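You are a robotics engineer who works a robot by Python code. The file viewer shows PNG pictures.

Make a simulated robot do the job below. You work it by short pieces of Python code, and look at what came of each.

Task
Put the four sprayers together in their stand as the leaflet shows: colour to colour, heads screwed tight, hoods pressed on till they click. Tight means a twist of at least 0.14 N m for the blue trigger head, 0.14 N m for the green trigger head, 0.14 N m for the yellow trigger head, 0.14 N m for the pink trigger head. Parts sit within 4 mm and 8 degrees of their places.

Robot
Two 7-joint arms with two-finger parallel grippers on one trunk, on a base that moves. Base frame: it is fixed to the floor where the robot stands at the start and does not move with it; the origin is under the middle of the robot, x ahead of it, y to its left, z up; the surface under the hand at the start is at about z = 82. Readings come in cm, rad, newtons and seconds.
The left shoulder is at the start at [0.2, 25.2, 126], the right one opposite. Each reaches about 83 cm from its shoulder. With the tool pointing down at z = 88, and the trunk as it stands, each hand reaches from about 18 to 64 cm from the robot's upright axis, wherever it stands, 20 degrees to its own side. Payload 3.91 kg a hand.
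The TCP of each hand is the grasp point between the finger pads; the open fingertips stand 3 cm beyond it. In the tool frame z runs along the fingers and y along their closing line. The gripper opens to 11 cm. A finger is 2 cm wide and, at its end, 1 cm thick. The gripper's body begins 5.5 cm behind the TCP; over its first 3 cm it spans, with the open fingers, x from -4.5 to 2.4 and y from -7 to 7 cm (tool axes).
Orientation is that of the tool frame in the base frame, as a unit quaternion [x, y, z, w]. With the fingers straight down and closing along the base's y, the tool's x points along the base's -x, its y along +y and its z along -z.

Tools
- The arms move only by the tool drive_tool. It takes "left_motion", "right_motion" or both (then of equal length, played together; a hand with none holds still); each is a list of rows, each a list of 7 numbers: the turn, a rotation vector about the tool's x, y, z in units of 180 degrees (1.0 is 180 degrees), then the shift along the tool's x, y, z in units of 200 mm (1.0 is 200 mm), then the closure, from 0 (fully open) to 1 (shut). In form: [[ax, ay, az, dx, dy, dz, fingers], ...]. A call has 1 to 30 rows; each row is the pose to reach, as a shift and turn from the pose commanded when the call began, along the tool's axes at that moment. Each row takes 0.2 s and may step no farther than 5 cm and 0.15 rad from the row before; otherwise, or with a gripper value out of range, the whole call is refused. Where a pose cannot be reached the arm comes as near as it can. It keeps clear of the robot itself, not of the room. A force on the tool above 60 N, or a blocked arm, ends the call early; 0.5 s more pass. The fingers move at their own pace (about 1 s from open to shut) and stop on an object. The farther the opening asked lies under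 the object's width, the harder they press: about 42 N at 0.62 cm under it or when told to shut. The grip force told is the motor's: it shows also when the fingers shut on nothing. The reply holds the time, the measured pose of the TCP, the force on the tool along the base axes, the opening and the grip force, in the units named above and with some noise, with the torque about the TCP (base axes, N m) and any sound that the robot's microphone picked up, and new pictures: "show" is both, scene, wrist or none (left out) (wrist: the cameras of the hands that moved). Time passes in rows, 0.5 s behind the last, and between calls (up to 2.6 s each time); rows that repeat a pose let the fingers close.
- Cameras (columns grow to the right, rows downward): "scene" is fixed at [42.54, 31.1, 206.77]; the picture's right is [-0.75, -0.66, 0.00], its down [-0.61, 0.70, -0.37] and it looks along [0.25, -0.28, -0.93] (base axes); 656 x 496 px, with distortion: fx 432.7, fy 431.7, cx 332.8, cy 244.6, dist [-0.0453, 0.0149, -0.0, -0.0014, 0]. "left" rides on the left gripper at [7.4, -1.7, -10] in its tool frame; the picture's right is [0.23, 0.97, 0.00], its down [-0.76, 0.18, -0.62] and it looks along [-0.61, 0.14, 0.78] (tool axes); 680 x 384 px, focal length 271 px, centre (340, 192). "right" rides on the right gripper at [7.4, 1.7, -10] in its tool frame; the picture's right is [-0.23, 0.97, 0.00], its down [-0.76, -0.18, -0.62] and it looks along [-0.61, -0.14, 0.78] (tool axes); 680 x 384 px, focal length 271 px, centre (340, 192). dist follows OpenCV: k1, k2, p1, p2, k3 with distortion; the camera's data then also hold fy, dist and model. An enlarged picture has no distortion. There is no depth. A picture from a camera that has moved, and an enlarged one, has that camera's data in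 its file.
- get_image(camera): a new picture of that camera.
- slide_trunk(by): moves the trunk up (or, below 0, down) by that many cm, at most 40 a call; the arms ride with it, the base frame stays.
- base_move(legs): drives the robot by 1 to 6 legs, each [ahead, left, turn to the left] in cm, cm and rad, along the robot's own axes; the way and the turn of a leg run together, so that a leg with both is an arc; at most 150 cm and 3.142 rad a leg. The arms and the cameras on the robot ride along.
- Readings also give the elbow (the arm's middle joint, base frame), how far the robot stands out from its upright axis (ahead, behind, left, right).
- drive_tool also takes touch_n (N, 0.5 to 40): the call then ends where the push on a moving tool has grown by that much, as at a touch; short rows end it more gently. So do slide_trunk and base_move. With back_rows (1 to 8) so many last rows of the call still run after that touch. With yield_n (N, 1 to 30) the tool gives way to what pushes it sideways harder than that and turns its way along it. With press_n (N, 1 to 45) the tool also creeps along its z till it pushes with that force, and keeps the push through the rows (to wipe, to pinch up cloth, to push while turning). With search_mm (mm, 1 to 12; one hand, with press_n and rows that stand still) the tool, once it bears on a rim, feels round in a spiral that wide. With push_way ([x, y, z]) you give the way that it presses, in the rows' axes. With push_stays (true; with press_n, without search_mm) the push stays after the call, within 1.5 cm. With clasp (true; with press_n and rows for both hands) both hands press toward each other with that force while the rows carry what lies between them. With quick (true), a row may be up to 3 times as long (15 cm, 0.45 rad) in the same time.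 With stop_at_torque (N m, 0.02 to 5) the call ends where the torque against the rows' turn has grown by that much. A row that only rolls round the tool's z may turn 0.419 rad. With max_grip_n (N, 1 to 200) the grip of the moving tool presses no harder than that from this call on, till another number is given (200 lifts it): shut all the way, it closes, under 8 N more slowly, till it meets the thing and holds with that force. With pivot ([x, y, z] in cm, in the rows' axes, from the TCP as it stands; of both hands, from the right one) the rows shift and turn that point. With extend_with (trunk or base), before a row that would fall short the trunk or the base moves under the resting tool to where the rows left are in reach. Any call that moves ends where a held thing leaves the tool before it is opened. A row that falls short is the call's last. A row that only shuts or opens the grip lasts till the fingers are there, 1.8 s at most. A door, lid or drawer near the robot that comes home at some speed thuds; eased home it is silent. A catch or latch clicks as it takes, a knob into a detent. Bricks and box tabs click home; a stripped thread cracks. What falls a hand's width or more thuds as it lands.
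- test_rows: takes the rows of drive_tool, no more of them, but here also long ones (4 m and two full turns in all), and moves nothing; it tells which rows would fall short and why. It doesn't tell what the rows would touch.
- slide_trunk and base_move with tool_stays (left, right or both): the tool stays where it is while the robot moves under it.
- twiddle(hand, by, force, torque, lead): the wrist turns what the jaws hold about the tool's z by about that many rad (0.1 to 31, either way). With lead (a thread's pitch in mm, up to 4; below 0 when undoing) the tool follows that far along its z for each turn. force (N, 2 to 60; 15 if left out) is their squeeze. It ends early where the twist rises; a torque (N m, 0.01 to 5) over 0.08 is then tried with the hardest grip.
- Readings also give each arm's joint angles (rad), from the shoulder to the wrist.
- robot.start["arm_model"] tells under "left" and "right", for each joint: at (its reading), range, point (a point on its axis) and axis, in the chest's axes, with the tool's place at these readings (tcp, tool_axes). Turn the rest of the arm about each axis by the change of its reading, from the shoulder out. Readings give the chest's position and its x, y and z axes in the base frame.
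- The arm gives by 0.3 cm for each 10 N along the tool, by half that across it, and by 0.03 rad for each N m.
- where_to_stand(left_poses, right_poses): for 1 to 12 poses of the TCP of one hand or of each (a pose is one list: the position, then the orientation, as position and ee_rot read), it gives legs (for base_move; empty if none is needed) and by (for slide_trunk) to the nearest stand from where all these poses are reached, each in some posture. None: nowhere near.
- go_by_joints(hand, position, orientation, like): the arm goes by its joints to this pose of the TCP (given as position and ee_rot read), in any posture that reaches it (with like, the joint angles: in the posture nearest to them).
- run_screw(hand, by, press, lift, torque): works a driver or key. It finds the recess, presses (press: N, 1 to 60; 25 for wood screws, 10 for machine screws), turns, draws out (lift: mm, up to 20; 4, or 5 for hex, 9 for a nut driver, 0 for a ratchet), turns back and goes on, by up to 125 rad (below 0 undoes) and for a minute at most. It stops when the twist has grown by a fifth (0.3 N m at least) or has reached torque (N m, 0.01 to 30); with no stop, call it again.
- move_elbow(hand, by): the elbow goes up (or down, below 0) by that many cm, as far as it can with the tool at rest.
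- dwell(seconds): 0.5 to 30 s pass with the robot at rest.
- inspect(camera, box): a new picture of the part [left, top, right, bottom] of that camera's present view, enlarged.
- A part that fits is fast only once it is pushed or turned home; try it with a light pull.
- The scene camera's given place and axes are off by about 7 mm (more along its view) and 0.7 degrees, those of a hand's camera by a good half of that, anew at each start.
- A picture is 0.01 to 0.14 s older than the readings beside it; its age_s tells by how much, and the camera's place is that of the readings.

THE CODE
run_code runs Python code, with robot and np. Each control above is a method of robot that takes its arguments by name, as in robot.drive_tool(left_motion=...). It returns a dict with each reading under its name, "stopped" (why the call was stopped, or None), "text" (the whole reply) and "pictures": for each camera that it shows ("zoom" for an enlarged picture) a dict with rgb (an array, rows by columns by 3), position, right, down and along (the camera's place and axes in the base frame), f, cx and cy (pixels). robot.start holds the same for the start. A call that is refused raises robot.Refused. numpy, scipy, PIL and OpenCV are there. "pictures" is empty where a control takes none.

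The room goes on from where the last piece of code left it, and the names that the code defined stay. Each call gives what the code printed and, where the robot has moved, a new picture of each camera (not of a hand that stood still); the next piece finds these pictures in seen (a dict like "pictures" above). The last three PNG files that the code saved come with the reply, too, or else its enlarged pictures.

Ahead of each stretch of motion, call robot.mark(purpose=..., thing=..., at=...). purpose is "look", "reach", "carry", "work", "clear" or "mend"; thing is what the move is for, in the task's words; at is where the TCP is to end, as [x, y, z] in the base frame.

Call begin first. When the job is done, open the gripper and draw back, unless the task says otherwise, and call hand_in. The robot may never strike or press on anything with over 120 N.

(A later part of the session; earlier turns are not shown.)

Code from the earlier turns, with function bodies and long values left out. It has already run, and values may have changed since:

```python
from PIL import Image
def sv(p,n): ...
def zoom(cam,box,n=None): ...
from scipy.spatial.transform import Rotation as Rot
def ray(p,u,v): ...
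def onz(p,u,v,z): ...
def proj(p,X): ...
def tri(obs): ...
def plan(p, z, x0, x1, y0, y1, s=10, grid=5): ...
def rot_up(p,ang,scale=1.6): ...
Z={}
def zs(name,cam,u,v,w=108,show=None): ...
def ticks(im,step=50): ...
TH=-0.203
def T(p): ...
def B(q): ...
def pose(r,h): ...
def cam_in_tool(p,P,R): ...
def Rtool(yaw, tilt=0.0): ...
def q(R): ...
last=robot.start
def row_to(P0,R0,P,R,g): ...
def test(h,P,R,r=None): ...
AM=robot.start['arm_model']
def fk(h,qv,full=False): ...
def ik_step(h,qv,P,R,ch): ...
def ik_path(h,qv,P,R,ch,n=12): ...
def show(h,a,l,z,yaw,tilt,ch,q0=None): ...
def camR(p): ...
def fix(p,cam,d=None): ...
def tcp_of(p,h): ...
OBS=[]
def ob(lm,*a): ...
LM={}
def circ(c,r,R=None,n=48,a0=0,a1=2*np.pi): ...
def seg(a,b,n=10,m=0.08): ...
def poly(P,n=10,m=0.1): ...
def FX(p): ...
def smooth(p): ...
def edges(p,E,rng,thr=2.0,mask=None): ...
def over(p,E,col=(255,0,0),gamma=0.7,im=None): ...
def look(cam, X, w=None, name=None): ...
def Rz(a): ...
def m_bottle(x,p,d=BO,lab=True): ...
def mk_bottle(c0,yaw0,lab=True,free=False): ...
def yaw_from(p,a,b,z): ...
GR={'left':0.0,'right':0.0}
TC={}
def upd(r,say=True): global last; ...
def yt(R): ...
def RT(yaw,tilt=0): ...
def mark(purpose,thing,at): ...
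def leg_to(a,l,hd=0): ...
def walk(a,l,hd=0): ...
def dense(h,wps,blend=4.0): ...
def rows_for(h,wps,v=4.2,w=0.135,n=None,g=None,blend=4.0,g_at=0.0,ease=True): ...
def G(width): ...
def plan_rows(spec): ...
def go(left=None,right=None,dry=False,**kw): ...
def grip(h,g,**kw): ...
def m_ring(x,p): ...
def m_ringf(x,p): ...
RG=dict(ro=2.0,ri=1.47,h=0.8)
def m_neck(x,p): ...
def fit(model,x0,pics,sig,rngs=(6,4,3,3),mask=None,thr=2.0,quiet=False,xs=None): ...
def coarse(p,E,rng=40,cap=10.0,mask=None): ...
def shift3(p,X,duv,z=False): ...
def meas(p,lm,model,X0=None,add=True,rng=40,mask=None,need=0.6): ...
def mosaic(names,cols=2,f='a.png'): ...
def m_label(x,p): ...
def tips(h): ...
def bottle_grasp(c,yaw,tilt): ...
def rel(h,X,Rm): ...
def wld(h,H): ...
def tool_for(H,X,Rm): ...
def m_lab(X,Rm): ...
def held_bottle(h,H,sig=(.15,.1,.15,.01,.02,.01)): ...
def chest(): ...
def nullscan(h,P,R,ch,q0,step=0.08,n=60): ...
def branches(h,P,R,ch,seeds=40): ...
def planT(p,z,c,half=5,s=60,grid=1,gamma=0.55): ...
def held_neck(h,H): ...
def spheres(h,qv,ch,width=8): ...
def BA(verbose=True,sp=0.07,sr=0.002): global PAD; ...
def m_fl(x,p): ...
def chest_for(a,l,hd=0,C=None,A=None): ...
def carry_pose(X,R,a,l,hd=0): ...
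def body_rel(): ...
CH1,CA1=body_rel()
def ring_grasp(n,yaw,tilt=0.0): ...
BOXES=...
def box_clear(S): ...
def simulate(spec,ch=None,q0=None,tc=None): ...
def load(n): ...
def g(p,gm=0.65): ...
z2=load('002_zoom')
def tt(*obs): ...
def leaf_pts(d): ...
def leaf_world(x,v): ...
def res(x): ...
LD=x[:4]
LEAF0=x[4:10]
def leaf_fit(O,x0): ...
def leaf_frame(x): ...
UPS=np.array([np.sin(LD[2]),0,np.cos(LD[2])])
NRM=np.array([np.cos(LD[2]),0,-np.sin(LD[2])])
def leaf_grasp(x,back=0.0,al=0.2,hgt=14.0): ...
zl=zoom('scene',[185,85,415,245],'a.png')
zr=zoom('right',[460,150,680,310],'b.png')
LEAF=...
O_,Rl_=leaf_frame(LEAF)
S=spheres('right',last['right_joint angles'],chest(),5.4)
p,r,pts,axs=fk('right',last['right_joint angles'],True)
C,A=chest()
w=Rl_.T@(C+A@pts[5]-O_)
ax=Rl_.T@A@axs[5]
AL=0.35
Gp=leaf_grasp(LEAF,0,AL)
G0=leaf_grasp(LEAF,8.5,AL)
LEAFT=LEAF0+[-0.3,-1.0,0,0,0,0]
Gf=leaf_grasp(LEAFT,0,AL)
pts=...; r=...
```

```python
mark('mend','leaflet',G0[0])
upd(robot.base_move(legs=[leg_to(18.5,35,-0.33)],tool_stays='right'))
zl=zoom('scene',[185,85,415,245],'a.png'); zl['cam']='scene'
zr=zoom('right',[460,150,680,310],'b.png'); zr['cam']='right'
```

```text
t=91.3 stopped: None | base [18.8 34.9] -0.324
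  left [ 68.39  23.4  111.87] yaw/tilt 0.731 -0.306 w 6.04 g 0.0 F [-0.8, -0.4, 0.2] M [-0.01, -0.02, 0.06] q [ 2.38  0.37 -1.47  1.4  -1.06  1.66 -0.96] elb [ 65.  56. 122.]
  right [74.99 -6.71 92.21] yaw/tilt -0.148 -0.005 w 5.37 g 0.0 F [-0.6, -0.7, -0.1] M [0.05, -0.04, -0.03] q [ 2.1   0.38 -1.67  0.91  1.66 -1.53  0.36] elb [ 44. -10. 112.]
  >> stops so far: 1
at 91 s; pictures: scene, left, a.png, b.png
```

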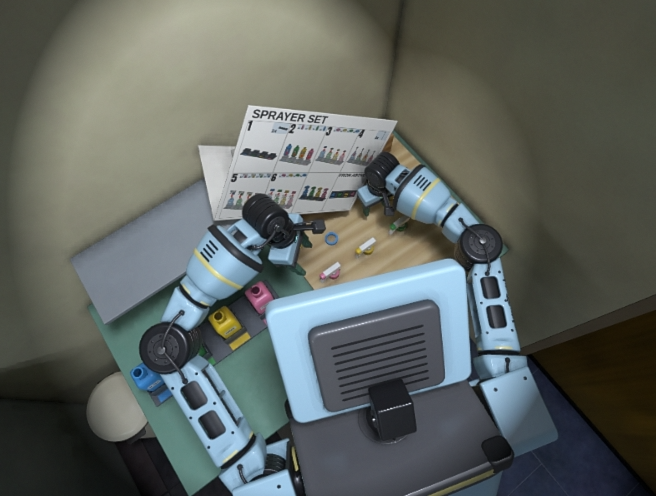

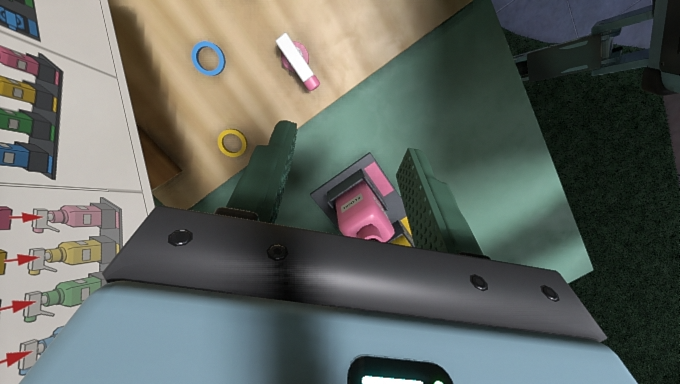

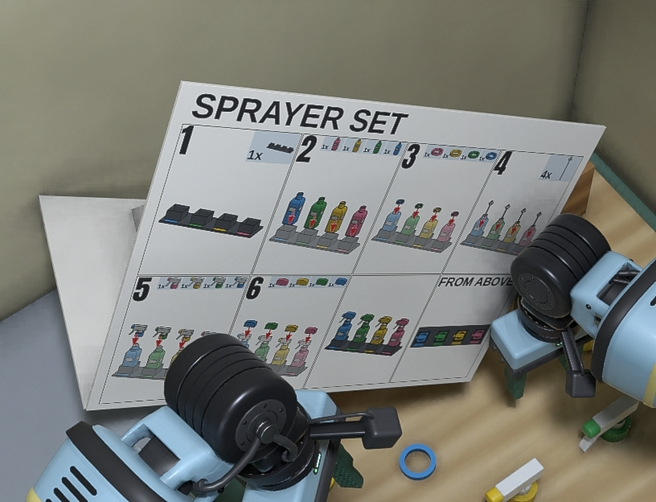

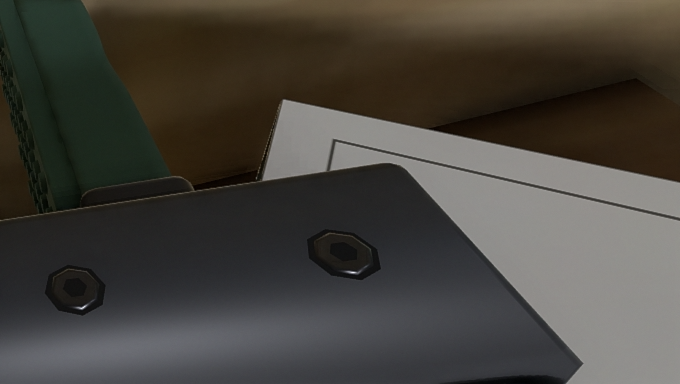

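```python
LEAF=leaf_fit([(zl,'BL',87,410),(zl,'TL',181,81),(zl,'TR',606,126),(zl,'BR',470,381),(zl,'RL',39,195),(zr,'BR',282,99)],LEAF)
LP_=np.array([UPS*s+[0,y,0] for s in np.linspace(0,29.9,16) for y in np.linspace(-21,21,22)]+[[s,y,-0.3] for s in np.linspace(0,19.1,11) for y in np.linspace(-21,21,22)])
def leaf_cloud(x): O,Q=leaf_frame(x); return O+LP_@Q.T
def path_vs_cloud(h,s,cloud,width=6):
    rows=rows_for(h,**s); qv=np.array(last[h+'_joint angles']); P0,R0=TC[h]; out=[]
    for rw in np.array(rows):
        qv,e,_=ik_step(h,qv,P0+R0@rw[3:6]*20,R0@Rot.from_rotvec(rw[:3]*np.pi).as_matrix(),chest()); S=spheres(h,qv,chest(),width)
        out.append(round(float((np.linalg.norm(S[:,None,:3]-cloud[None],axis=-1)-S[:,3:]).min()),1))
    return out
Gp=leaf_grasp(LEAF,0,AL); G0=leaf_grasp(LEAF,9,AL); Pl,Rl=TC['left']
Rmid=Rl@Rot.from_rotvec(Rot.from_matrix(Rl.T@G0[1]).as_rotvec()*0.75).as_matrix()
s=dict(wps=[(B([75,38,126]),Rmid),(G0[0]+B([-1,3.5,1]),G0[1]),G0],g=G(6.5),v=3.2,w=0.11)
simulate(dict(left=s)); d=path_vs_cloud('left',s,leaf_cloud(LEAF)); print(d)
if min(d)>2: go(left=s)
```

```text
[ 0.1 -0.2  0.1  0.9 -1.2 -0.8  0.6 -1.3  1.  -0.9  0.2 -0.3]
[ 82.054  17.727 103.898   0.528  -0.346  -0.315] {'BL': [86.3, 34.9, 115.2], 'BR': [77.8, 0.5, 92.6], 'TL': [89.7, 18.0, 139.6], 'TR': [81.3, -16.3, 117.0], 'RL': [103.5, 27.7, 119.6]} RR [94.9 -6.7 97.2]
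rows 17 arm-arm (18.8, 0) wall (18.0, 0) ik err 0.0 joint (0.36, 'l6') | arm/box {'left': (5.3, 'rearwall:12', 16), 'right': (9.1, 'heads:14', 0)} | fingers {'left': (9.2, 'rearwall:0', 16), 'right': (3.9, 'heads:2', 0)} {'left': [2.28, 0.54, -1.19, 0.69, -0.61, 1.42, -0.85], 'right': [2.1, 0.38, -1.67, 0.91, 1.66, -1.53, 0.36]}
[7.6, 7.2, 6.7, 6.2, 5.8, 5.9, 6.8, 8.0, 9.4, 9.0, 8.2, 6.6, 5.5, 5.5, 5.9, 5.0, 4.4]
t=95.0 stopped: None | base [18.8 34.9] -0.324
  left [ 88.99  33.91 127.34] yaw/tilt 1.464 -1.346 w 6.51 g 0.1 F [0.1, 0.3, 0.3] M [0.01, 0.01, -0.04] q [ 2.25  0.54 -1.13  0.69 -0.65  1.43 -0.84] elb [ 65.  61. 119.]
  right [75.01 -6.71 92.22] yaw/tilt -0.148 -0.005 w 5.37 g 0.1 F [0.2, -0.8, -0.7] M [0.09, -0.04, -0.05] q [ 2.09  0.37 -1.67  0.91  1.65 -1.52  0.35] elb [ 44. -10. 113.]
  >> left joints allow a turn about the tool's z of: [2.269, -4.014]
  >> stops so far: 1
at 95 s; pictures: scene, left
```

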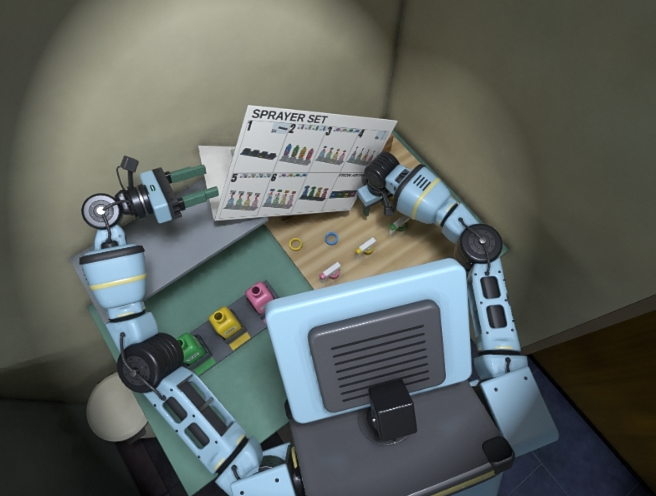

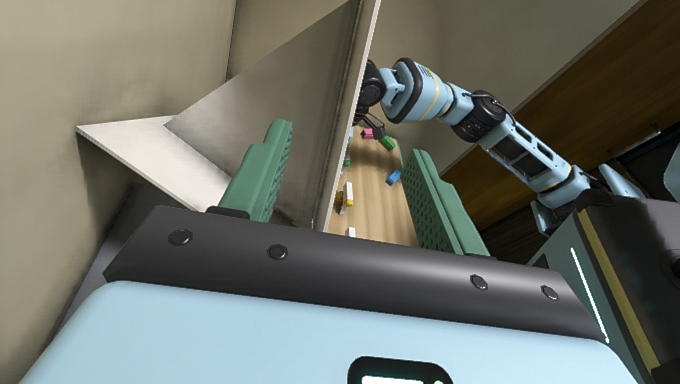

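```python
zL=zoom('left',[40,0,440,240]); zL['cam']='left'
O,Q=leaf_frame(LEAF); L=leaf_pts(LD)
E=np.vstack([seg(O+Q@L['BL'],O+Q@L['TL'],40),seg(O+Q@L['BL'],O+Q@L['RL'],30,0),seg(O+Q@L['TL'],O+Q@L['TR'],30)])
Image.fromarray(over(zL,E)).save('a.png')
```

```text
at 95 s; pictures: a.png
```

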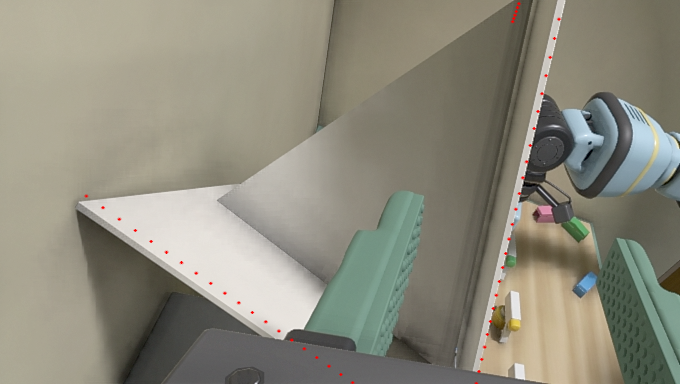

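```python
P,R=Gp; P=P+0.3*R[:,2]
mark('mend','leaflet',P)
go(left=dict(wps=[(P,R)],v=1.6))
if last['stopped'] is None and np.linalg.norm(last['left_wrist_force'])<3:
    grip('left',1.0,max_grip_n=200)
zl=zoom('scene',[185,85,415,245],'a.png'); zl['cam']='scene'
```

```text
t=97.1 stopped: None | base [18.8 34.9] -0.324
  left [ 87.47  24.87 125.3 ] yaw/tilt 1.465 -1.346 w 6.51 g 0.0 F [0.1, -0.6, 0.1] M [0.01, 0.01, 0.0] q [ 2.24  0.43 -1.22  0.76 -0.62  1.23 -0.82] elb [ 66.  58. 118.]
  right [75.01 -6.73 92.23] yaw/tilt -0.149 -0.005 w 5.37 g 0.0 F [0.2, -1.8, -0.6] M [0.14, -0.06, -0.07] q [ 2.11  0.38 -1.68  0.91  1.67 -1.52  0.36] elb [ 44. -10. 113.]
  >> left joints allow a turn about the tool's z of: [2.269, -4.189]
  >> stops so far: 1
t=98.0 stopped: None | base [18.8 34.9] -0.324
  left [ 87.45  24.86 125.29] yaw/tilt 1.464 -1.345 w 0.29 g 42.0 F [0.4, 0.8, -0.4] M [0.06, -0.07, -0.01] q [ 2.24  0.43 -1.22  0.76 -0.63  1.23 -0.82] elb [ 66.  58. 118.]
  right [74.99 -6.71 92.22] yaw/tilt -0.149 -0.006 w 5.37 g 0.1 F [-1.4, -1.2, -0.5] M [0.13, -0.1, -0.09] q [ 2.11  0.38 -1.68  0.91  1.67 -1.52  0.35] elb [ 44. -10. 113.]
  >> left joints allow a turn about the tool's z of: [2.269, -4.189]
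  >> stops so far: 1
at 98 s; pictures: scene, left, a.png
```

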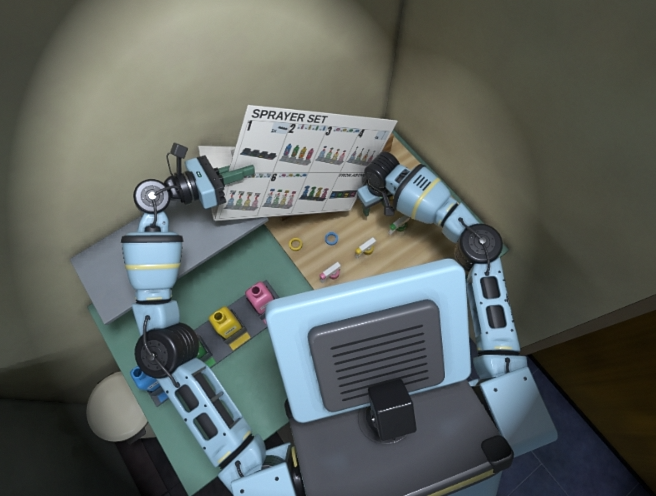

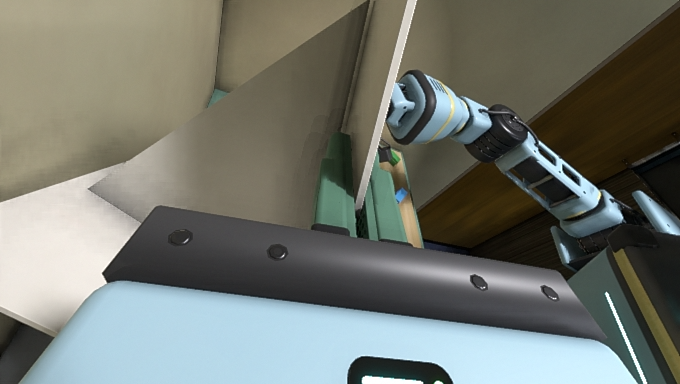

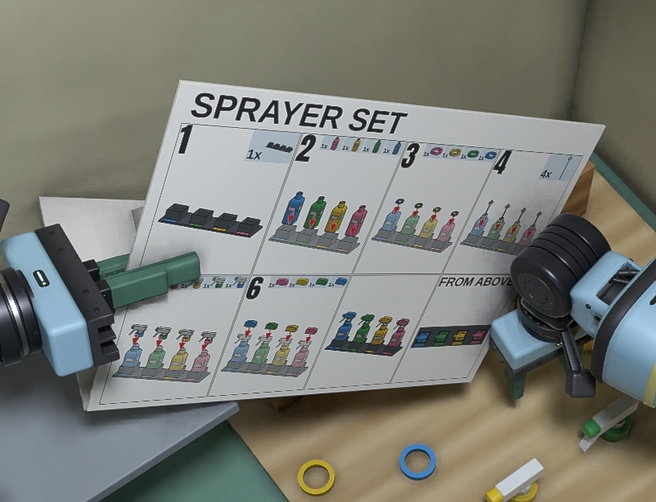

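```python
LEAF=leaf_fit([(zl,'BL',87,411),(zl,'TL',180,80),(zl,'TR',605,126),(zl,'BR',471,382),(zl,'RL',39,196)],LEAF)*0.5+LEAF*0.5
HL=rel('left',*leaf_frame(LEAF))
LPF=np.array([UPS*s+[0,y,0] for s in np.linspace(0,29.9,31) for y in np.linspace(-21,21,43)]+[[s,y,-0.5] for s in np.linspace(0,19.1,20) for y in np.linspace(-21,21,43)])
def leaf_path_check(s):
    rows=np.array(rows_for('left',**s)); P0,R0=TC['left']; Sr=spheres('right',last['right_joint angles'],chest(),5.4)
    for rw in np.vstack([np.zeros(7),rows]):
        P,R=P0+R0@rw[3:6]*20,R0@Rot.from_rotvec(rw[:3]*np.pi).as_matrix(); O,Q=P+R@HL[0],R@HL[1]
        C=O+LPF@Q.T; Ct=C@Rz(TH); n=Q[:,2]
        sh=min((O-0.5*n-B(X))@n for X in ([83.5,23.6,107],[103.5,23.6,107],[83.5,max(23.6,min(69,T(O)[1]+21)),107]))
        tb=min(np.linalg.norm(C-(LM[t]+[0,0,1.2]),axis=1).min() for t in ('t1f','t2f','t3f'))
        print('wall %.1f shelf %.1f tube %.1f rightarm %.1f'%(103.6-Ct[:,0].max(),sh,tb,(np.linalg.norm(Sr[:,None,:3]-C[None],axis=-1)-Sr[:,3:]).min()),T(P).round(1))
def leaf_tool(x): return tool_for(HL,*leaf_frame(np.array(x,float)))
W1=np.r_[LEAF[:3]+[-0.3,2.0,4.0],LEAF[3:]*0.65]; W2=np.r_[82.0,25,111.2,0,0,-0.012]
s=dict(wps=[leaf_tool(W1)],v=1.0,w=0.04); leaf_path_check(s); simulate(dict(left=s))
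s2=dict(wps=[leaf_tool(W1),leaf_tool(W2)],v=1.5,w=0.05); leaf_path_check(s2); simulate(dict(left=s2));
```

```text
[-0.5  0.2  0.2  0.1 -0.3 -0.3  0.2  0.2  0.4 -0.2]
[ 81.77   17.88  104.122   0.531  -0.336  -0.316] {'BL': [86.1, 35.0, 115.4], 'BR': [77.5, 0.7, 92.8], 'TL': [89.8, 18.1, 139.7], 'TR': [81.2, -16.2, 117.1], 'RL': [103.3, 27.9, 119.7]} RR [94.7 -6.5 97.2]
wall 0.1 shelf 0.2 tube 0.5 rightarm -1.3 [ 87.5  24.9 125.3]
wall 0.1 shelf 0.3 tube 0.5 rightarm -1.3 [ 87.5  25.1 125.4]
wall 0.1 shelf 0.4 tube 0.9 rightarm -1.4 [ 87.6  25.8 125.5]
wall 0.1 shelf 0.6 tube 1.3 rightarm -1.5 [ 87.8  26.7 125.7]
wall 0.1 shelf 0.8 tube 1.9 rightarm -1.6 [ 87.9  27.6 125.9]
wall 0.1 shelf 1.1 tube 2.6 rightarm -1.5 [ 88.1  28.5 126.2]
wall 0.2 shelf 1.4 tube 3.2 rightarm -1.3 [ 88.2  29.4 126.4]
wall 0.2 shelf 1.7 tube 3.9 rightarm -0.9 [ 88.4  30.4 126.6]
wall 0.2 shelf 2.0 tube 4.5 rightarm -0.7 [ 88.5  31.  126.8]
wall 0.2 shelf 2.1 tube 4.7 rightarm -0.5 [ 88.5  31.3 126.8]
rows 9 arm-arm (26.8, 0) wall (18.1, 0) ik err 0.0 joint (0.73, 'l1') | arm/box {'left': (6.8, 'rearwall:12', 0), 'right': (8.9, 'heads:14', 0)} | fingers {'left': (13.0, 'rearwall:0', 8), 'right': (3.9, 'heads:2', 0)} {'left': [2.15, 0.64, -1.13, 0.99, -0.53, 1.07, -0.73], 'right': [2.11, 0.38, -1.68, 0.91, 1.67, -1.52, 0.35]}
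wall 0.1 shelf 0.2 tube 0.5 rightarm -1.3 [ 87.5  24.9 125.3]
wall 0.1 shelf 0.3 tube 0.6 rightarm -1.3 [ 87.5  25.2 125.4]
wall 0.1 shelf 0.5 tube 1.0 rightarm -1.4 [ 87.7  26.2 125.6]
wall 0.1 shelf 0.8 tube 1.8 rightarm -1.6 [ 87.9  27.5 125.9]
wall 0.1 shelf 1.1 tube 2.7 rightarm -1.4 [ 88.1  28.8 126.2]
wall 0.2 shelf 1.4 tube 3.6 rightarm -1.0 [ 88.3  30.1 126.4]
wall 0.3 shelf 1.6 tube 4.3 rightarm -0.5 [ 88.5  31.5 126.4]
wall 0.5 shelf 1.8 tube 5.1 rightarm -0.1 [ 88.6  32.8 126.2]
wall 0.6 shelf 2.0 tube 5.9 rightarm 0.5 [ 88.7  34.  126. ]
wall 0.8 shelf 2.1 tube 6.7 rightarm 1.3 [ 88.9  35.3 125.6]
wall 1.1 shelf 2.2 tube 7.6 rightarm 2.3 [ 89.   36.7 125.2]
wall 1.3 shelf 2.3 tube 8.5 rightarm 3.5 [ 89.1  38.  124.8]
wall 1.5 shelf 2.6 tube 9.5 rightarm 4.0 [ 89.2  39.3 124.4]
wall 1.8 shelf 2.9 tube 10.6 rightarm 4.5 [ 89.3  40.6 124. ]
wall 2.0 shelf 3.2 tube 11.4 rightarm 5.0 [ 89.4  41.9 123.6]
wall 2.2 shelf 3.6 tube 12.0 rightarm 5.6 [ 89.5  42.9 123.3]
wall 2.2 shelf 3.7 tube 12.2 rightarm 5.9 [ 89.5  43.3 123.2]
rows 16 arm-arm (26.9, 0) wall (18.1, 0) ik err 0.0 joint (0.73, 'l1') | arm/box {'left': (2.9, 'shelf:12', 15), 'right': (8.9, 'heads:14', 0)} | fingers {'left': (12.0, 'rearwall:2', 14), 'right': (3.9, 'heads:2', 0)} {'left': [1.77, 0.96, -0.89, 1.34, -0.23, 0.76, -0.78], 'right': [2.11, 0.38, -1.68, 0.91, 1.67, -1.52, 0.35]}
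at 98 s; pictures: none, as the robot has not moved
```

```python
W1=np.r_[LEAF[:3]+[-1.3,2.0,4.2],LEAF[3:]*0.65]; Pr,Rr=TC['right']
spec=dict(left=dict(wps=[leaf_tool(W1)],v=1.0,w=0.04),right=dict(wps=[(Pr+B([-4,-1,1.5]),Rr),(Pr+B([-7,-1.5,9]),Rr)]))
simulate(spec)
mark('mend','leaflet',leaf_tool(LEAFT)[0])
go(**spec)
zl=zoom('scene',[150,70,415,255],'a.png'); zl['cam']='scene'
O,Q=wld('left',HL); L=leaf_pts(LD)
Image.fromarray(over(zl,np.array([np.r_[O+Q@v,0,0,1] for v in L.values()]))).save('a.png'); print({k:proj(FX(zl),O+Q@v)[0].round(0).tolist() for k,v in L.items()})
```

```text
rows 9 arm-arm (26.9, 0) wall (12.2, 8) ik err 0.0 joint (0.35, 'r6') | arm/box {'left': (6.8, 'rearwall:12', 0), 'right': (9.0, 'heads:14', 0)} | fingers {'left': (13.8, 'rearwall:0', 0), 'right': (1.9, 'heads:2', 2)} {'left': [2.14, 0.67, -1.13, 1.06, -0.53, 1.03, -0.71], 'right': [2.27, 0.62, -1.64, 1.29, 1.72, -1.66, 0.5]}
t=100.9 stopped: None | base [18.8 34.9] -0.324
  left [ 87.45  31.15 127.1 ] yaw/tilt 1.525 -1.540 w 0.29 g 41.8 F [-0.8, 0.5, -1.7] M [0.41, -0.11, -0.01] q [ 2.14  0.67 -1.12  1.07 -0.54  1.03 -0.69] elb [ 65.  66. 115.]
  right [ 67.74  -8.15 101.24] yaw/tilt -0.149 -0.005 w 5.37 g 0.1 F [0.4, -0.4, -0.2] M [0.01, -0.01, -0.02] q [ 2.25  0.62 -1.61  1.3   1.7  -1.68  0.51] elb [ 38. -16. 117.]
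  >> left joints allow a turn about the tool's z of: [2.443, -4.363]
  >> right joints allow a turn about the tool's z of: [2.443, -3.491]
  >> stops so far: 1
{'BL': [137.0, 436.0], 'BR': [502.0, 340.0], 'TL': [115.0, 130.0], 'TR': [555.0, 79.0], 'RL': [70.0, 258.0]}
at 101 s; pictures: scene, right, left, a.png
```

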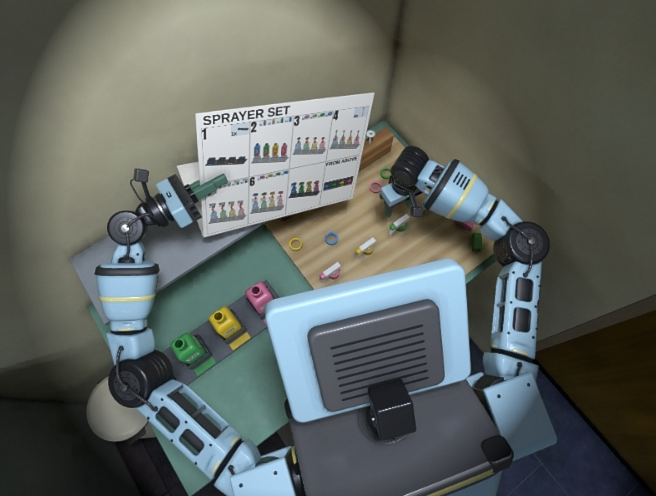

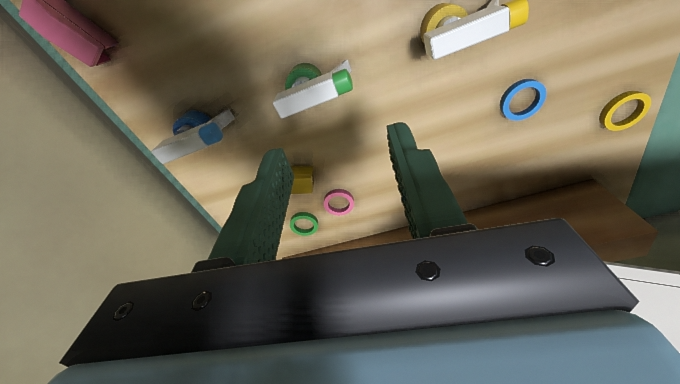

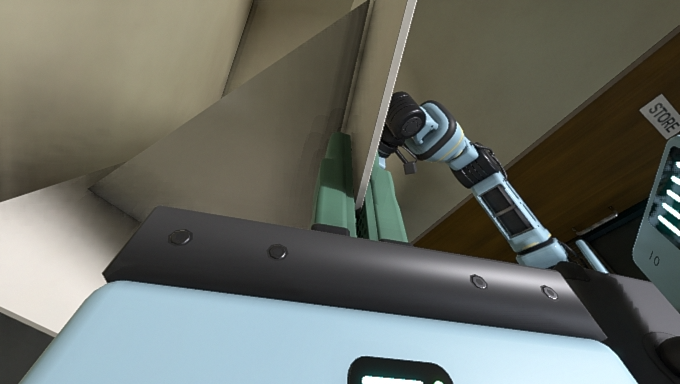

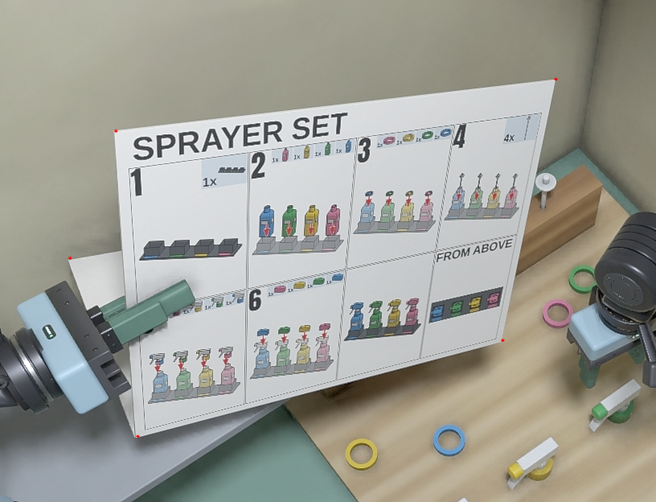

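```python
LEAFT=LEAF0+[-0.25,-0.2,0,0,0,0]
W2=np.r_[82.0,27,111.4,0,0,-0.012]; W3=LEAFT+[-0.5,-2,3.0,0,0,0]; W4=LEAFT+[0,0,1.3,0,0,0]
s=dict(wps=[leaf_tool(W2),leaf_tool(W3),leaf_tool(W4)],v=2.4,w=0.06,blend=2); simulate(dict(left=s))
go(left=s)
if last['stopped'] is None and np.linalg.norm(last['left_wrist_force'])<4:
    P,R=TC['left']; go(left=dict(wps=[(P-[0,0,2.0],R)],v=0.5,ease=False),touch_n=4)
O,Q=wld('left',HL); print(T(O),Rot.from_matrix(Rz(-TH)@Q).as_rotvec(),LEAF0)
```

```text
rows 18 arm-arm (34.8, 0) wall (12.1, 0) ik err 0.0 joint (0.65, 'l6') | arm/box {'left': (2.8, 'shelf:12', 11), 'right': (16.4, 'heads:15', 0)} | fingers {'left': (10.5, 'rearwall:2', 17), 'right': (8.5, 'heads:5', 0)} {'left': [1.77, 1.11, -0.82, 0.86, -0.17, 1.36, -0.8], 'right': [2.25, 0.62, -1.61, 1.3, 1.7, -1.68, 0.51]}
t=105.0 stopped: None | base [18.8 34.9] -0.324
  left [ 90.9   64.54 120.77] yaw/tilt 1.561 -1.871 w 0.29 g 41.8 F [-0.1, -0.6, -2.4] M [0.49, -0.06, -0.03] q [ 1.74  1.1  -0.78  0.85 -0.2   1.37 -0.79] elb [ 58.  79. 108.]
  right [ 67.74  -8.14 101.23] yaw/tilt -0.149 -0.005 w 5.37 g 0.0 F [0.3, -1.0, 0.6] M [0.01, 0.03, -0.03] q [ 2.24  0.62 -1.61  1.3   1.7  -1.68  0.51] elb [ 38. -16. 117.]
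  >> left joints allow a turn about the tool's z of: [2.443, -4.014]
  >> stops so far: 1
t=106.3 stopped: stopped in row 4 (left hand): the force on the tool changed by as much as was asked; the commanded pose now lies on the row's line, as far along as the tool got | base [18.8 34.9] -0.324
  left [ 91.    64.5  119.78] yaw/tilt 1.559 -1.880 w 0.29 g 42.2 F [0.2, 0.4, -2.9] M [0.5, -0.08, 0.0] q [ 1.7   1.1  -0.76  0.86 -0.18  1.37 -0.82] elb [ 58.  79. 108.]
  right [ 67.73  -8.15 101.22] yaw/tilt -0.149 -0.005 w 5.37 g 0.0 F [0.5, 0.6, 0.0] M [0.0, 0.0, 0.01] q [ 2.24  0.62 -1.61  1.3   1.7  -1.68  0.51] elb [ 39. -16. 117.]
  >> left joints allow a turn about the tool's z of: [2.443, -4.014]
  >> stops so far: 1
  >> stopped in row 4 (left hand): the force on the tool changed by as much as was asked; the commanded pose now lies on the row's line, as far along as the tool got
[ 83.594  46.217 107.766] [-0.001 -0.007 -0.012] [ 83.761  46.419 107.55    0.      0.     -0.012]
at 106 s; pictures: scene, left
```

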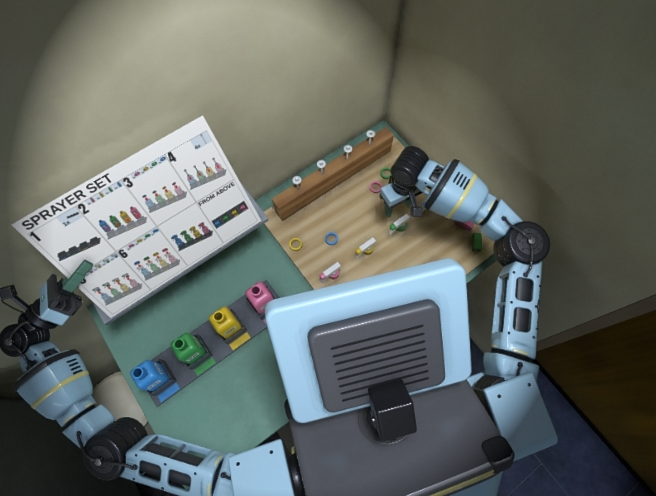

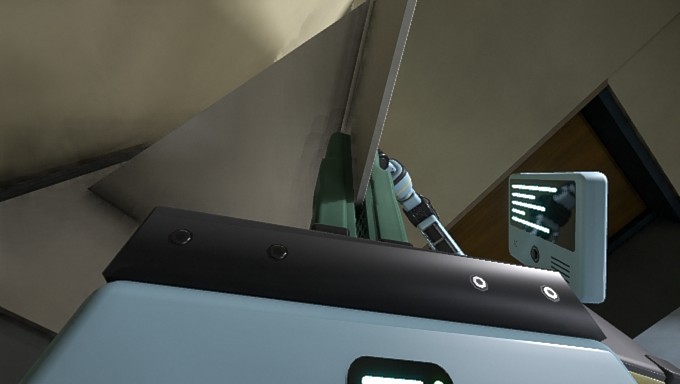

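```python
def watch(lim=6):
    bad=[h for h in ('left','right') if np.linalg.norm(last[h+'_wrist_force'])>lim]
    if bad or 'leant' in last['text'] or (last['stopped'] and 'as much as was asked' not in last['stopped']): raise Exception('unexpected: %s %s'%(bad,last['stopped']))
P,R=TC['left']
mark('clear','leaflet',P-8*R[:,2])
GR['left']=G(4.5)
rw=row_to(P,R,P-[0,0,0.2],R,1.0)
upd(robot.drive_tool(left_motion=[[float(v) for v in rw],[float(v) for v in rw[:6]]+[G(4.5)],[float(v) for v in rw[:6]]+[G(4.5)],[float(v) for v in rw[:6]]+[G(4.5)]]))
watch()
P,R=TC['left']; s=dict(wps=[(P-8.5*R[:,2]+B([-0.3,0,0.5]),R)],v=2.0); simulate(dict(left=s)); go(left=s); watch()
zl=zoom('scene',[0,105,280,335],'a.png'); zl['cam']='scene'
mosaic([zl['rgb'],z2['rgb']],f='a.png')
mosaic([zs('_','scene',335,165)['rgb'],Z['s_t']['rgb']],f='b.png')
```

```text
t=108.4 stopped: None | base [18.8 34.9] -0.324
  left [ 91.01  64.41 119.44] yaw/tilt 1.561 -1.877 w 4.55 g 0.1 F [0.7, -0.3, -0.3] M [-0.02, -0.01, -0.01] q [ 1.7   1.09 -0.76  0.85 -0.19  1.38 -0.82] elb [ 58.  79. 108.]
  right [ 67.73  -8.14 101.23] yaw/tilt -0.149 -0.005 w 5.37 g 0.0 F [-0.9, -0.3, 0.9] M [0.03, -0.01, -0.01] q [ 2.24  0.62 -1.61  1.3   1.7  -1.68  0.51] elb [ 39. -16. 117.]
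  >> left joints allow a turn about the tool's z of: [2.443, -4.014]
  >> stops so far: 1
rows 7 arm-arm (47.0, 0) wall (12.1, 0) ik err 0.0 joint (0.38, 'l6') | arm/box {'left': (3.6, 'shelf:14', 0), 'right': (16.6, 'heads:14', 0)} | fingers {'left': (8.0, 'shelf:0', 2), 'right': (8.7, 'heads:2', 0)} {'left': [1.73, 1.12, -0.76, 0.61, -0.19, 1.63, -0.84], 'right': [2.24, 0.62, -1.61, 1.3, 1.7, -1.68, 0.51]}
t=110.1 stopped: None | base [18.8 34.9] -0.324
  left [ 89.43  72.51 117.44] yaw/tilt 1.563 -1.876 w 4.55 g 0.0 F [0.2, 0.8, 0.0] M [0.01, -0.02, -0.01] q [ 1.74  1.1  -0.75  0.58 -0.21  1.65 -0.83] elb [ 58.  79. 108.]
  right [ 67.72  -8.15 101.24] yaw/tilt -0.149 -0.005 w 5.37 g 0.0 F [0.5, -0.1, 0.4] M [0.01, 0.02, -0.03] q [ 2.24  0.62 -1.61  1.3   1.7  -1.68  0.51] elb [ 39. -16. 117.]
  >> left joints allow a turn about the tool's z of: [2.269, -4.014]
  >> stops so far: 1
at 110 s; pictures: scene, left, a.png, b.png
```

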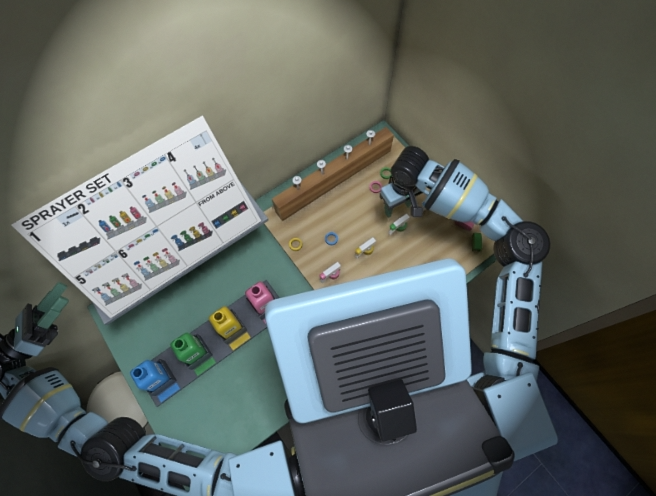

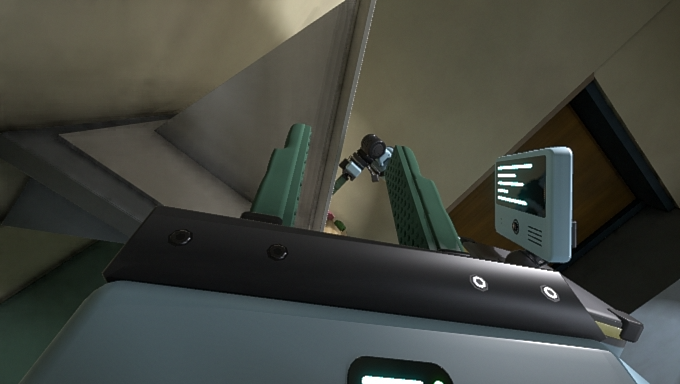

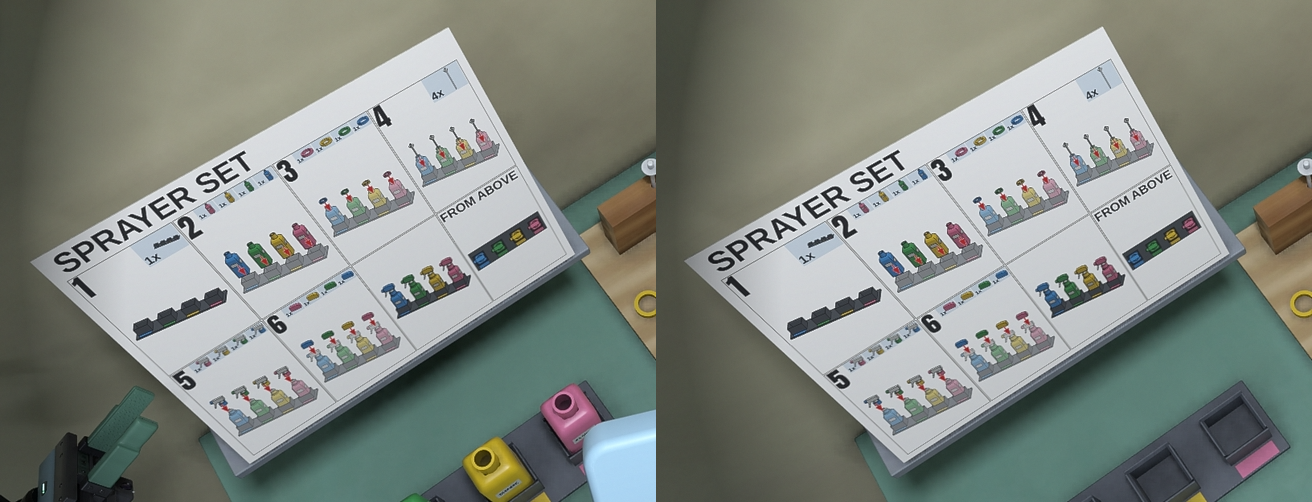

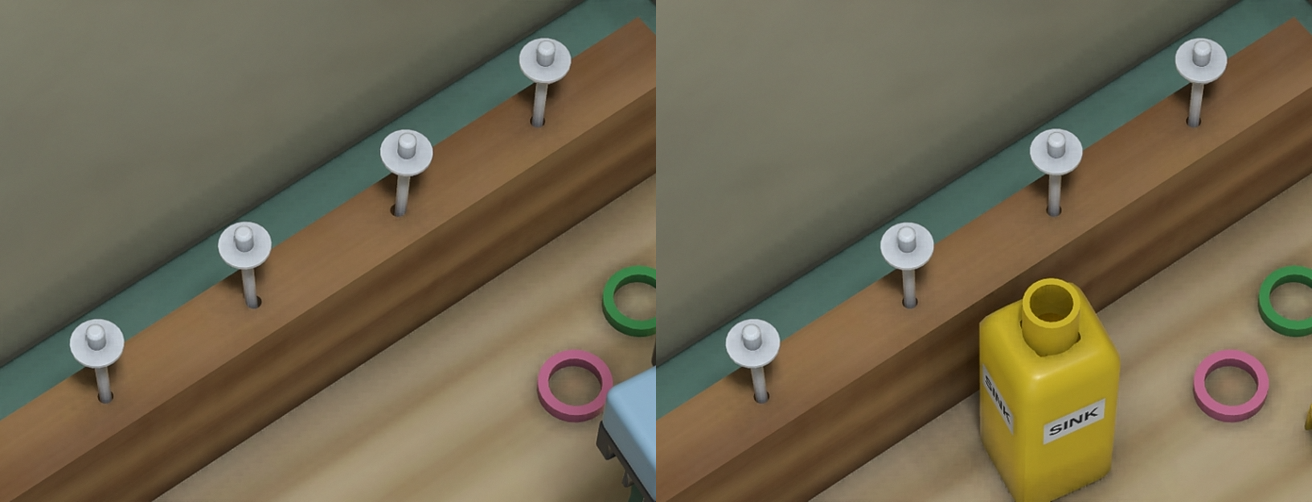

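```python
for k in range(9):
    z0=107+3*k; BOXES['leaflet%d'%k]=([83.3+(z0-107.5)*0.59,25,z0],[103,67.5,z0+3])
BOXES['rightwall']=([8,-60,0],[110,-34.2,250])
OBS[:]=[o for o in OBS if not (o[0] in ('t2f','t3f'))]
_sph=spheres
def spheres(h,qv,ch,width=8):
    S=_sph(h,qv,ch,width); S[5,3]=7.2; return S
def box_clear(S,skip=()):
    out=(99,''); Pt=S[:,:3]@Rz(TH)
    for n,(lo,hi) in BOXES.items():
        if n in skip: continue
        d=np.linalg.norm(np.maximum(np.maximum(np.array(lo)-Pt,Pt-np.array(hi)),0),axis=1)-S[:,3]
        out=min(out,(round(float(d.min()),1),n+':%d'%d.argmin()))
    return out
def simulate(spec,ch=None,q0=None,tc=None,skip=(),say=True):
    ch=ch or chest(); keep=dict(TC)
    if tc: TC.update(tc)
    m=plan_rows(spec); N=len(next(iter(m.values()))); qs={h:np.array((q0 or {}).get(h,last[h+'_joint angles'])) for h in ('left','right')}
    worst=(99,); err=0; lim=(9,); bx={h:(99,) for h in spec}; fg={h:(99,) for h in spec}
    for i in range(N):
        S={}
        for h in qs:
            if h in spec:
                rw=np.array(m[h+'_motion'][i]); P0,R0=TC[h]
                qs[h],e,_=ik_step(h,qs[h],P0+R0@rw[3:6]*20,R0@Rot.from_rotvec(rw[:3]*np.pi).as_matrix(),ch); err=max(err,e)
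                rg=np.array(AM[h]['range']); mg=np.minimum(qs[h]-rg[:,0],rg[:,1]-qs[h]); lim=min(lim,(round(float(mg.min()),2),h[0]+str(mg.argmin()+1)))
            S[h]=spheres(h,qs[h],ch,max(11*(1-(m[h+'_motion'][i][6] if h in spec else GR[h])),2))
            if h in spec: bx[h]=min(bx[h],box_clear(S[h][:18])+(i,)); fg[h]=min(fg[h],box_clear(S[h][18:],skip)+(i,))
        D=np.linalg.norm(S['left'][:,None,:3]-S['right'][None,:,:3],axis=-1)-S['left'][:,None,3]-S['right'][None,:,3]
        worst=min(worst,(round(float(D.min()),1),i))
    TC.update(keep)
    simulate.ok=worst[0]>2 and err<0.3 and lim[0]>0.05 and min(v[0] for v in bx.values())>1.5 and min(v[0] for v in fg.values())>0.5
    if say or not simulate.ok: print('OK ' if simulate.ok else 'BAD','rows',N,'arm-arm',worst,'ik %.1f'%err,'joint',lim,'| arm',bx,'| fingers',fg,{h:qs[h].round(2).tolist() for h in spec})
    return qs
def sweep(a,l,hd=0,qs=None,start=None):
    x,y,th=last['robot x, y, heading']; a0,l0,h0=start or (*T([x,y,0])[:2],th-TH); C,A=body_rel(); out=(99,)
    t=hd-h0; d=Rz(-h0)[:2,:2]@np.array([a-a0,l-l0]); V=lambda t:np.eye(2) if abs(t)<1e-6 else np.array([[np.sin(t),np.cos(t)-1],[1-np.cos(t),np.sin(t)]])/t
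    v=np.linalg.solve(V(t),d); amax=0
    for s in np.linspace(0,1,25):
        p=np.array([a0,l0])+Rz(h0)[:2,:2]@V(t*s)@v*s; ch=chest_for(p[0],p[1],h0+t*s,C,A); amax=max(amax,p[0])
        for h in ('left','right'): out=min(out,box_clear(spheres(h,(qs or {}).get(h,last[h+'_joint angles']),ch,5))+(h,round(s,2)))
    sweep.ok=out[0]>1.5 and amax<19.6; print('OK ' if sweep.ok else 'BAD','sweep',out,'amax %.1f'%amax); return chest_for(a,l,hd,C,A)
def sgo(skip=(),lim=6,**kw):
    spec={h:kw.pop(h) for h in ('left','right') if h in kw}; simulate(spec,skip=skip,say=False)
    if not simulate.ok: raise Exception('path too tight')
    go(**spec,**kw); watch(lim)
def swalk(a,l,hd=0):
    sweep(a,l,hd)
    if not sweep.ok: raise Exception('walk too tight')
    walk(a,l,hd); watch()
aA,lA,hA=18.6,22,-0.03
Gl=ring_grasp('yring',0.74,0.2); Gr=ring_grasp('pring',-0.1)
Hl=(B([74,15,103]),Gl[1]); Hr=TC['right']; Pl,Rl=TC['left']
spec=dict(left=dict(wps=[(B([76,74,116]),RT(1.45,-1.3)),(B([68,45,107]),RT(0.8,-0.2)),carry_pose(*Hl,aA,lA,hA)],g=G(5.4),blend=8))
qs=simulate(spec); chA=sweep(aA,lA,hA,qs)
tc={h:(lambda p,r:(chA[0]+chA[1]@p,chA[1]@r))(*fk(h,qs[h])) for h in qs}; print([T(v[0]) for v in tc.values()])
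qs2=simulate(dict(left=dict(wps=[(Gl[0]-7*Gl[1][:,2],Gl[1]),Gl],g=G(5.4)),right=dict(wps=[(Gr[0]+[0,0,7],Gr[1]),Gr],g=G(5.4))),chA,qs,tc,skip=('table',))
```

```text
BAD rows 26 arm-arm (4.2, 25) ik 0.0 joint (0.05, 'l6') | arm {'left': (3.3, 'leaflet1:14', 10)} | fingers {'left': (2.0, 'leaflet2:2', 0)} {'left': [2.14, -0.11, -1.35, 1.08, -1.79, 1.86, -1.22]}
OK  sweep (5.9, 'rightwall:5', 'right', np.float64(1.0)) amax 18.8
[array([ 74.006,  14.999, 102.998]), array([ 78.081,  -4.87 , 101.236])]
OK  rows 7 arm-arm (5.1, 0) ik 0.0 joint (0.16, 'l6') | arm {'left': (2.2, 'shelf:12', 6), 'right': (3.3, 'tubes:15', 4)} | fingers {'left': (5.5, 'rack:2', 6), 'right': (6.6, 'rack:5', 4)} {'left': [1.92, -0.18, -1.5, 0.68, -1.94, 1.53, -1.5], 'right': [2.0, 0.6, -1.67, 0.94, 1.61, -1.43, 0.41]}
at 110 s; pictures: none, as the robot has not moved
```

```python
Hl=(B([74,17,103]),RT(0.74,0.0))
spec=dict(left=dict(wps=[(B([76,74,116]),RT(1.45,-1.3)),(B([68,45,107]),RT(0.8,-0.45)),carry_pose(*Hl,aA,lA,hA)],g=G(5.4),blend=8))
mark('reach','yellow ring and pink ring',Gl[0])
sgo(**spec); swalk(aA,lA,hA)
sgo(left=dict(wps=[(Gl[0]-7*Gl[1][:,2],Gl[1]),(Gl[0]-3*Gl[1][:,2],Gl[1])],v=3.2),right=dict(wps=[(Gr[0]+[0,0,7],Gr[1]),(Gr[0]+[0,0,3],Gr[1])],v=3.2))
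```

```text
t=115.4 stopped: None | base [18.8 34.9] -0.324
  left [ 70.3   13.94 103.39] yaw/tilt 0.448 -0.001 w 5.46 g 0.0 F [-0.4, 0.5, -0.8] M [-0.04, -0.01, 0.0] q [ 2.18  0.   -1.4   1.1  -1.54  1.78 -1.25] elb [ 63.  44. 116.]
  right [ 67.73  -8.13 101.24] yaw/tilt -0.149 -0.005 w 5.37 g 0.1 F [-1.0, -0.5, 0.3] M [0.01, 0.03, 0.01] q [ 2.24  0.62 -1.61  1.3   1.7  -1.68  0.51] elb [ 39. -16. 116.]
  >> left joints allow a turn about the tool's z of: [1.745, -4.189]
  >> stops so far: 1
OK  sweep (5.8, 'rightwall:5', 'right', np.float64(1.0)) amax 18.8
t=117.5 stopped: None | base [18.3 22.3] -0.031
  left [ 73.93  17.21 103.36] yaw/tilt 0.747 -0.001 w 5.46 g 0.0 F [0.4, 0.1, 0.3] M [0.04, 0.03, 0.04] q [ 2.18  0.   -1.4   1.1  -1.54  1.77 -1.25] elb [ 59.  44. 116.]
  right [ 78.12  -4.79 101.22] yaw/tilt 0.148 -0.007 w 5.37 g 0.1 F [-0.2, -0.1, 0.8] M [0.0, -0.02, -0.01] q [ 2.24  0.62 -1.61  1.3   1.7  -1.68  0.51] elb [ 52. -21. 116.]
  >> stops so far: 1
t=119.5 stopped: None | base [18.3 22.3] -0.031
  left [81.18 17.25 89.37] yaw/tilt 0.739 0.201 w 5.46 g 0.0 F [0.6, -0.5, -0.6] M [-0.01, -0.01, 0.01] q [ 2.01 -0.17 -1.61  0.74 -1.78  1.53 -1.45] elb [ 58.  38. 110.]
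  right [ 82.82 -14.    89.37] yaw/tilt -0.102 0.000 w 5.37 g 0.1 F [-0.5, 0.3, -0.2] M [-0.03, 0.0, 0.01] q [ 2.05  0.61 -1.66  0.96  1.61 -1.48  0.42] elb [ 53. -21. 111.]
  >> left joints allow a turn about the tool's z of: [1.396, -4.538]
  >> right joints allow a turn about the tool's z of: [2.618, -3.316]
  >> stops so far: 1
at 119 s; pictures: scene, right, left
```

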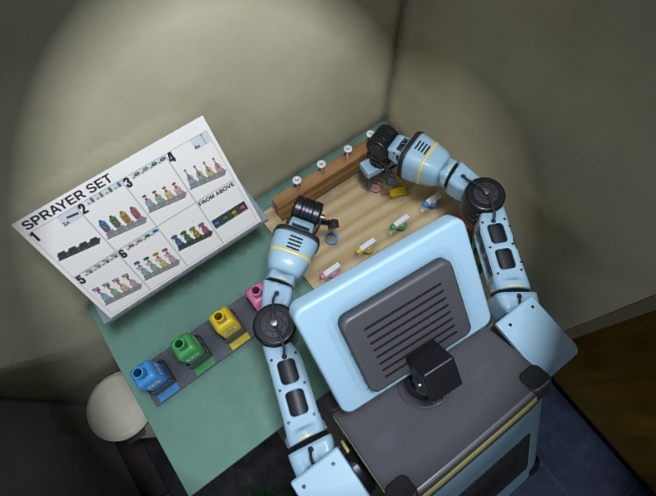

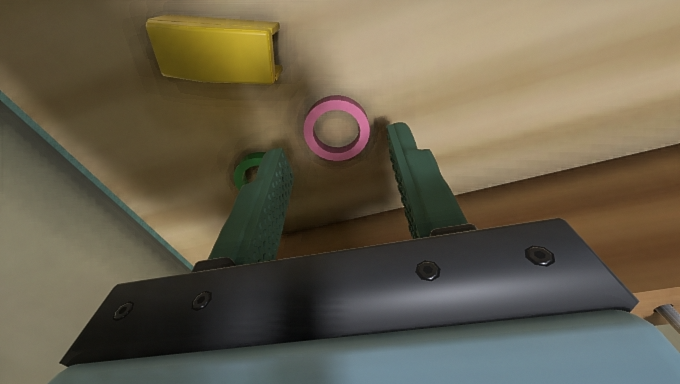

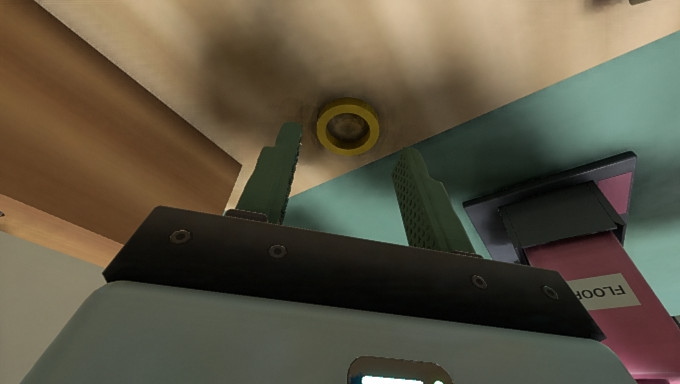

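```python
def arc_facing(c,r,p,R=None,half=1.2,far=False,n=20):
    R=np.eye(3) if R is None else R; v=R.T@(FX(p)['position']-c); a=np.arctan2(v[1],v[0])+(np.pi if far else 0)
    return circ(c,r,R,n,a-half,a+half)
def find_ring(h,X0,w=113,free=False,zs=0.03):
    p=look(h,X0,w); X=shift3(p,X0,coarse(p,m_ring(X0,p),50),z=True)
    def m(x,p):
        ro,ri,hh=(x[3:6] if free else (RG['ro'],RG['ri'],RG['h'])); c=np.array(x[:3])
        return np.vstack([circ(c,ro),circ(c,ri),arc_facing(c-[0,0,hh],ro,p),arc_facing(c-[0,0,hh],ri,p,far=True,half=0.9)])
    x=fit(m,list(X)+([RG['ro'],RG['ri'],0.75] if free else []),[p],[.3,.3,zs]+([.1,.1,.1] if free else []),rngs=(8,5,3,3),thr=1.0); find_ring.im=over(p,m(x,p)); find_ring.p=p
    return x
ims=[]; RX={}
for h,n in (('left','yring'),('right','pring')):
    x=find_ring(h,LM[n],free=True,zs=0.001); print(T(x[:3]),T(LM[n]),x[3:]); ims.append(find_ring.im); RX[h]=x[:3]
    u,v=proj(FX(find_ring.p),x[:3])[0]; find_ring.p['sig']=1.0; OBS.append((n,find_ring.p,u,v))
mosaic(ims)
```

```text
fit n=127 good=0.90 med=0.17 [84.094  1.123 83.902  1.995  1.441  0.796]
[82.141 18.054 83.902] [82.093 18.049 83.902] [1.995 1.441 0.796]
  fit n=125 good=0.90 med=0.36 [ 78.291 -30.502  83.906   2.002   1.447   0.8  ]
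[ 82.833 -14.092  83.906] [ 82.732 -14.164  83.906] [2.002 1.447 0.8  ]
at 119 s; pictures: a.png
```

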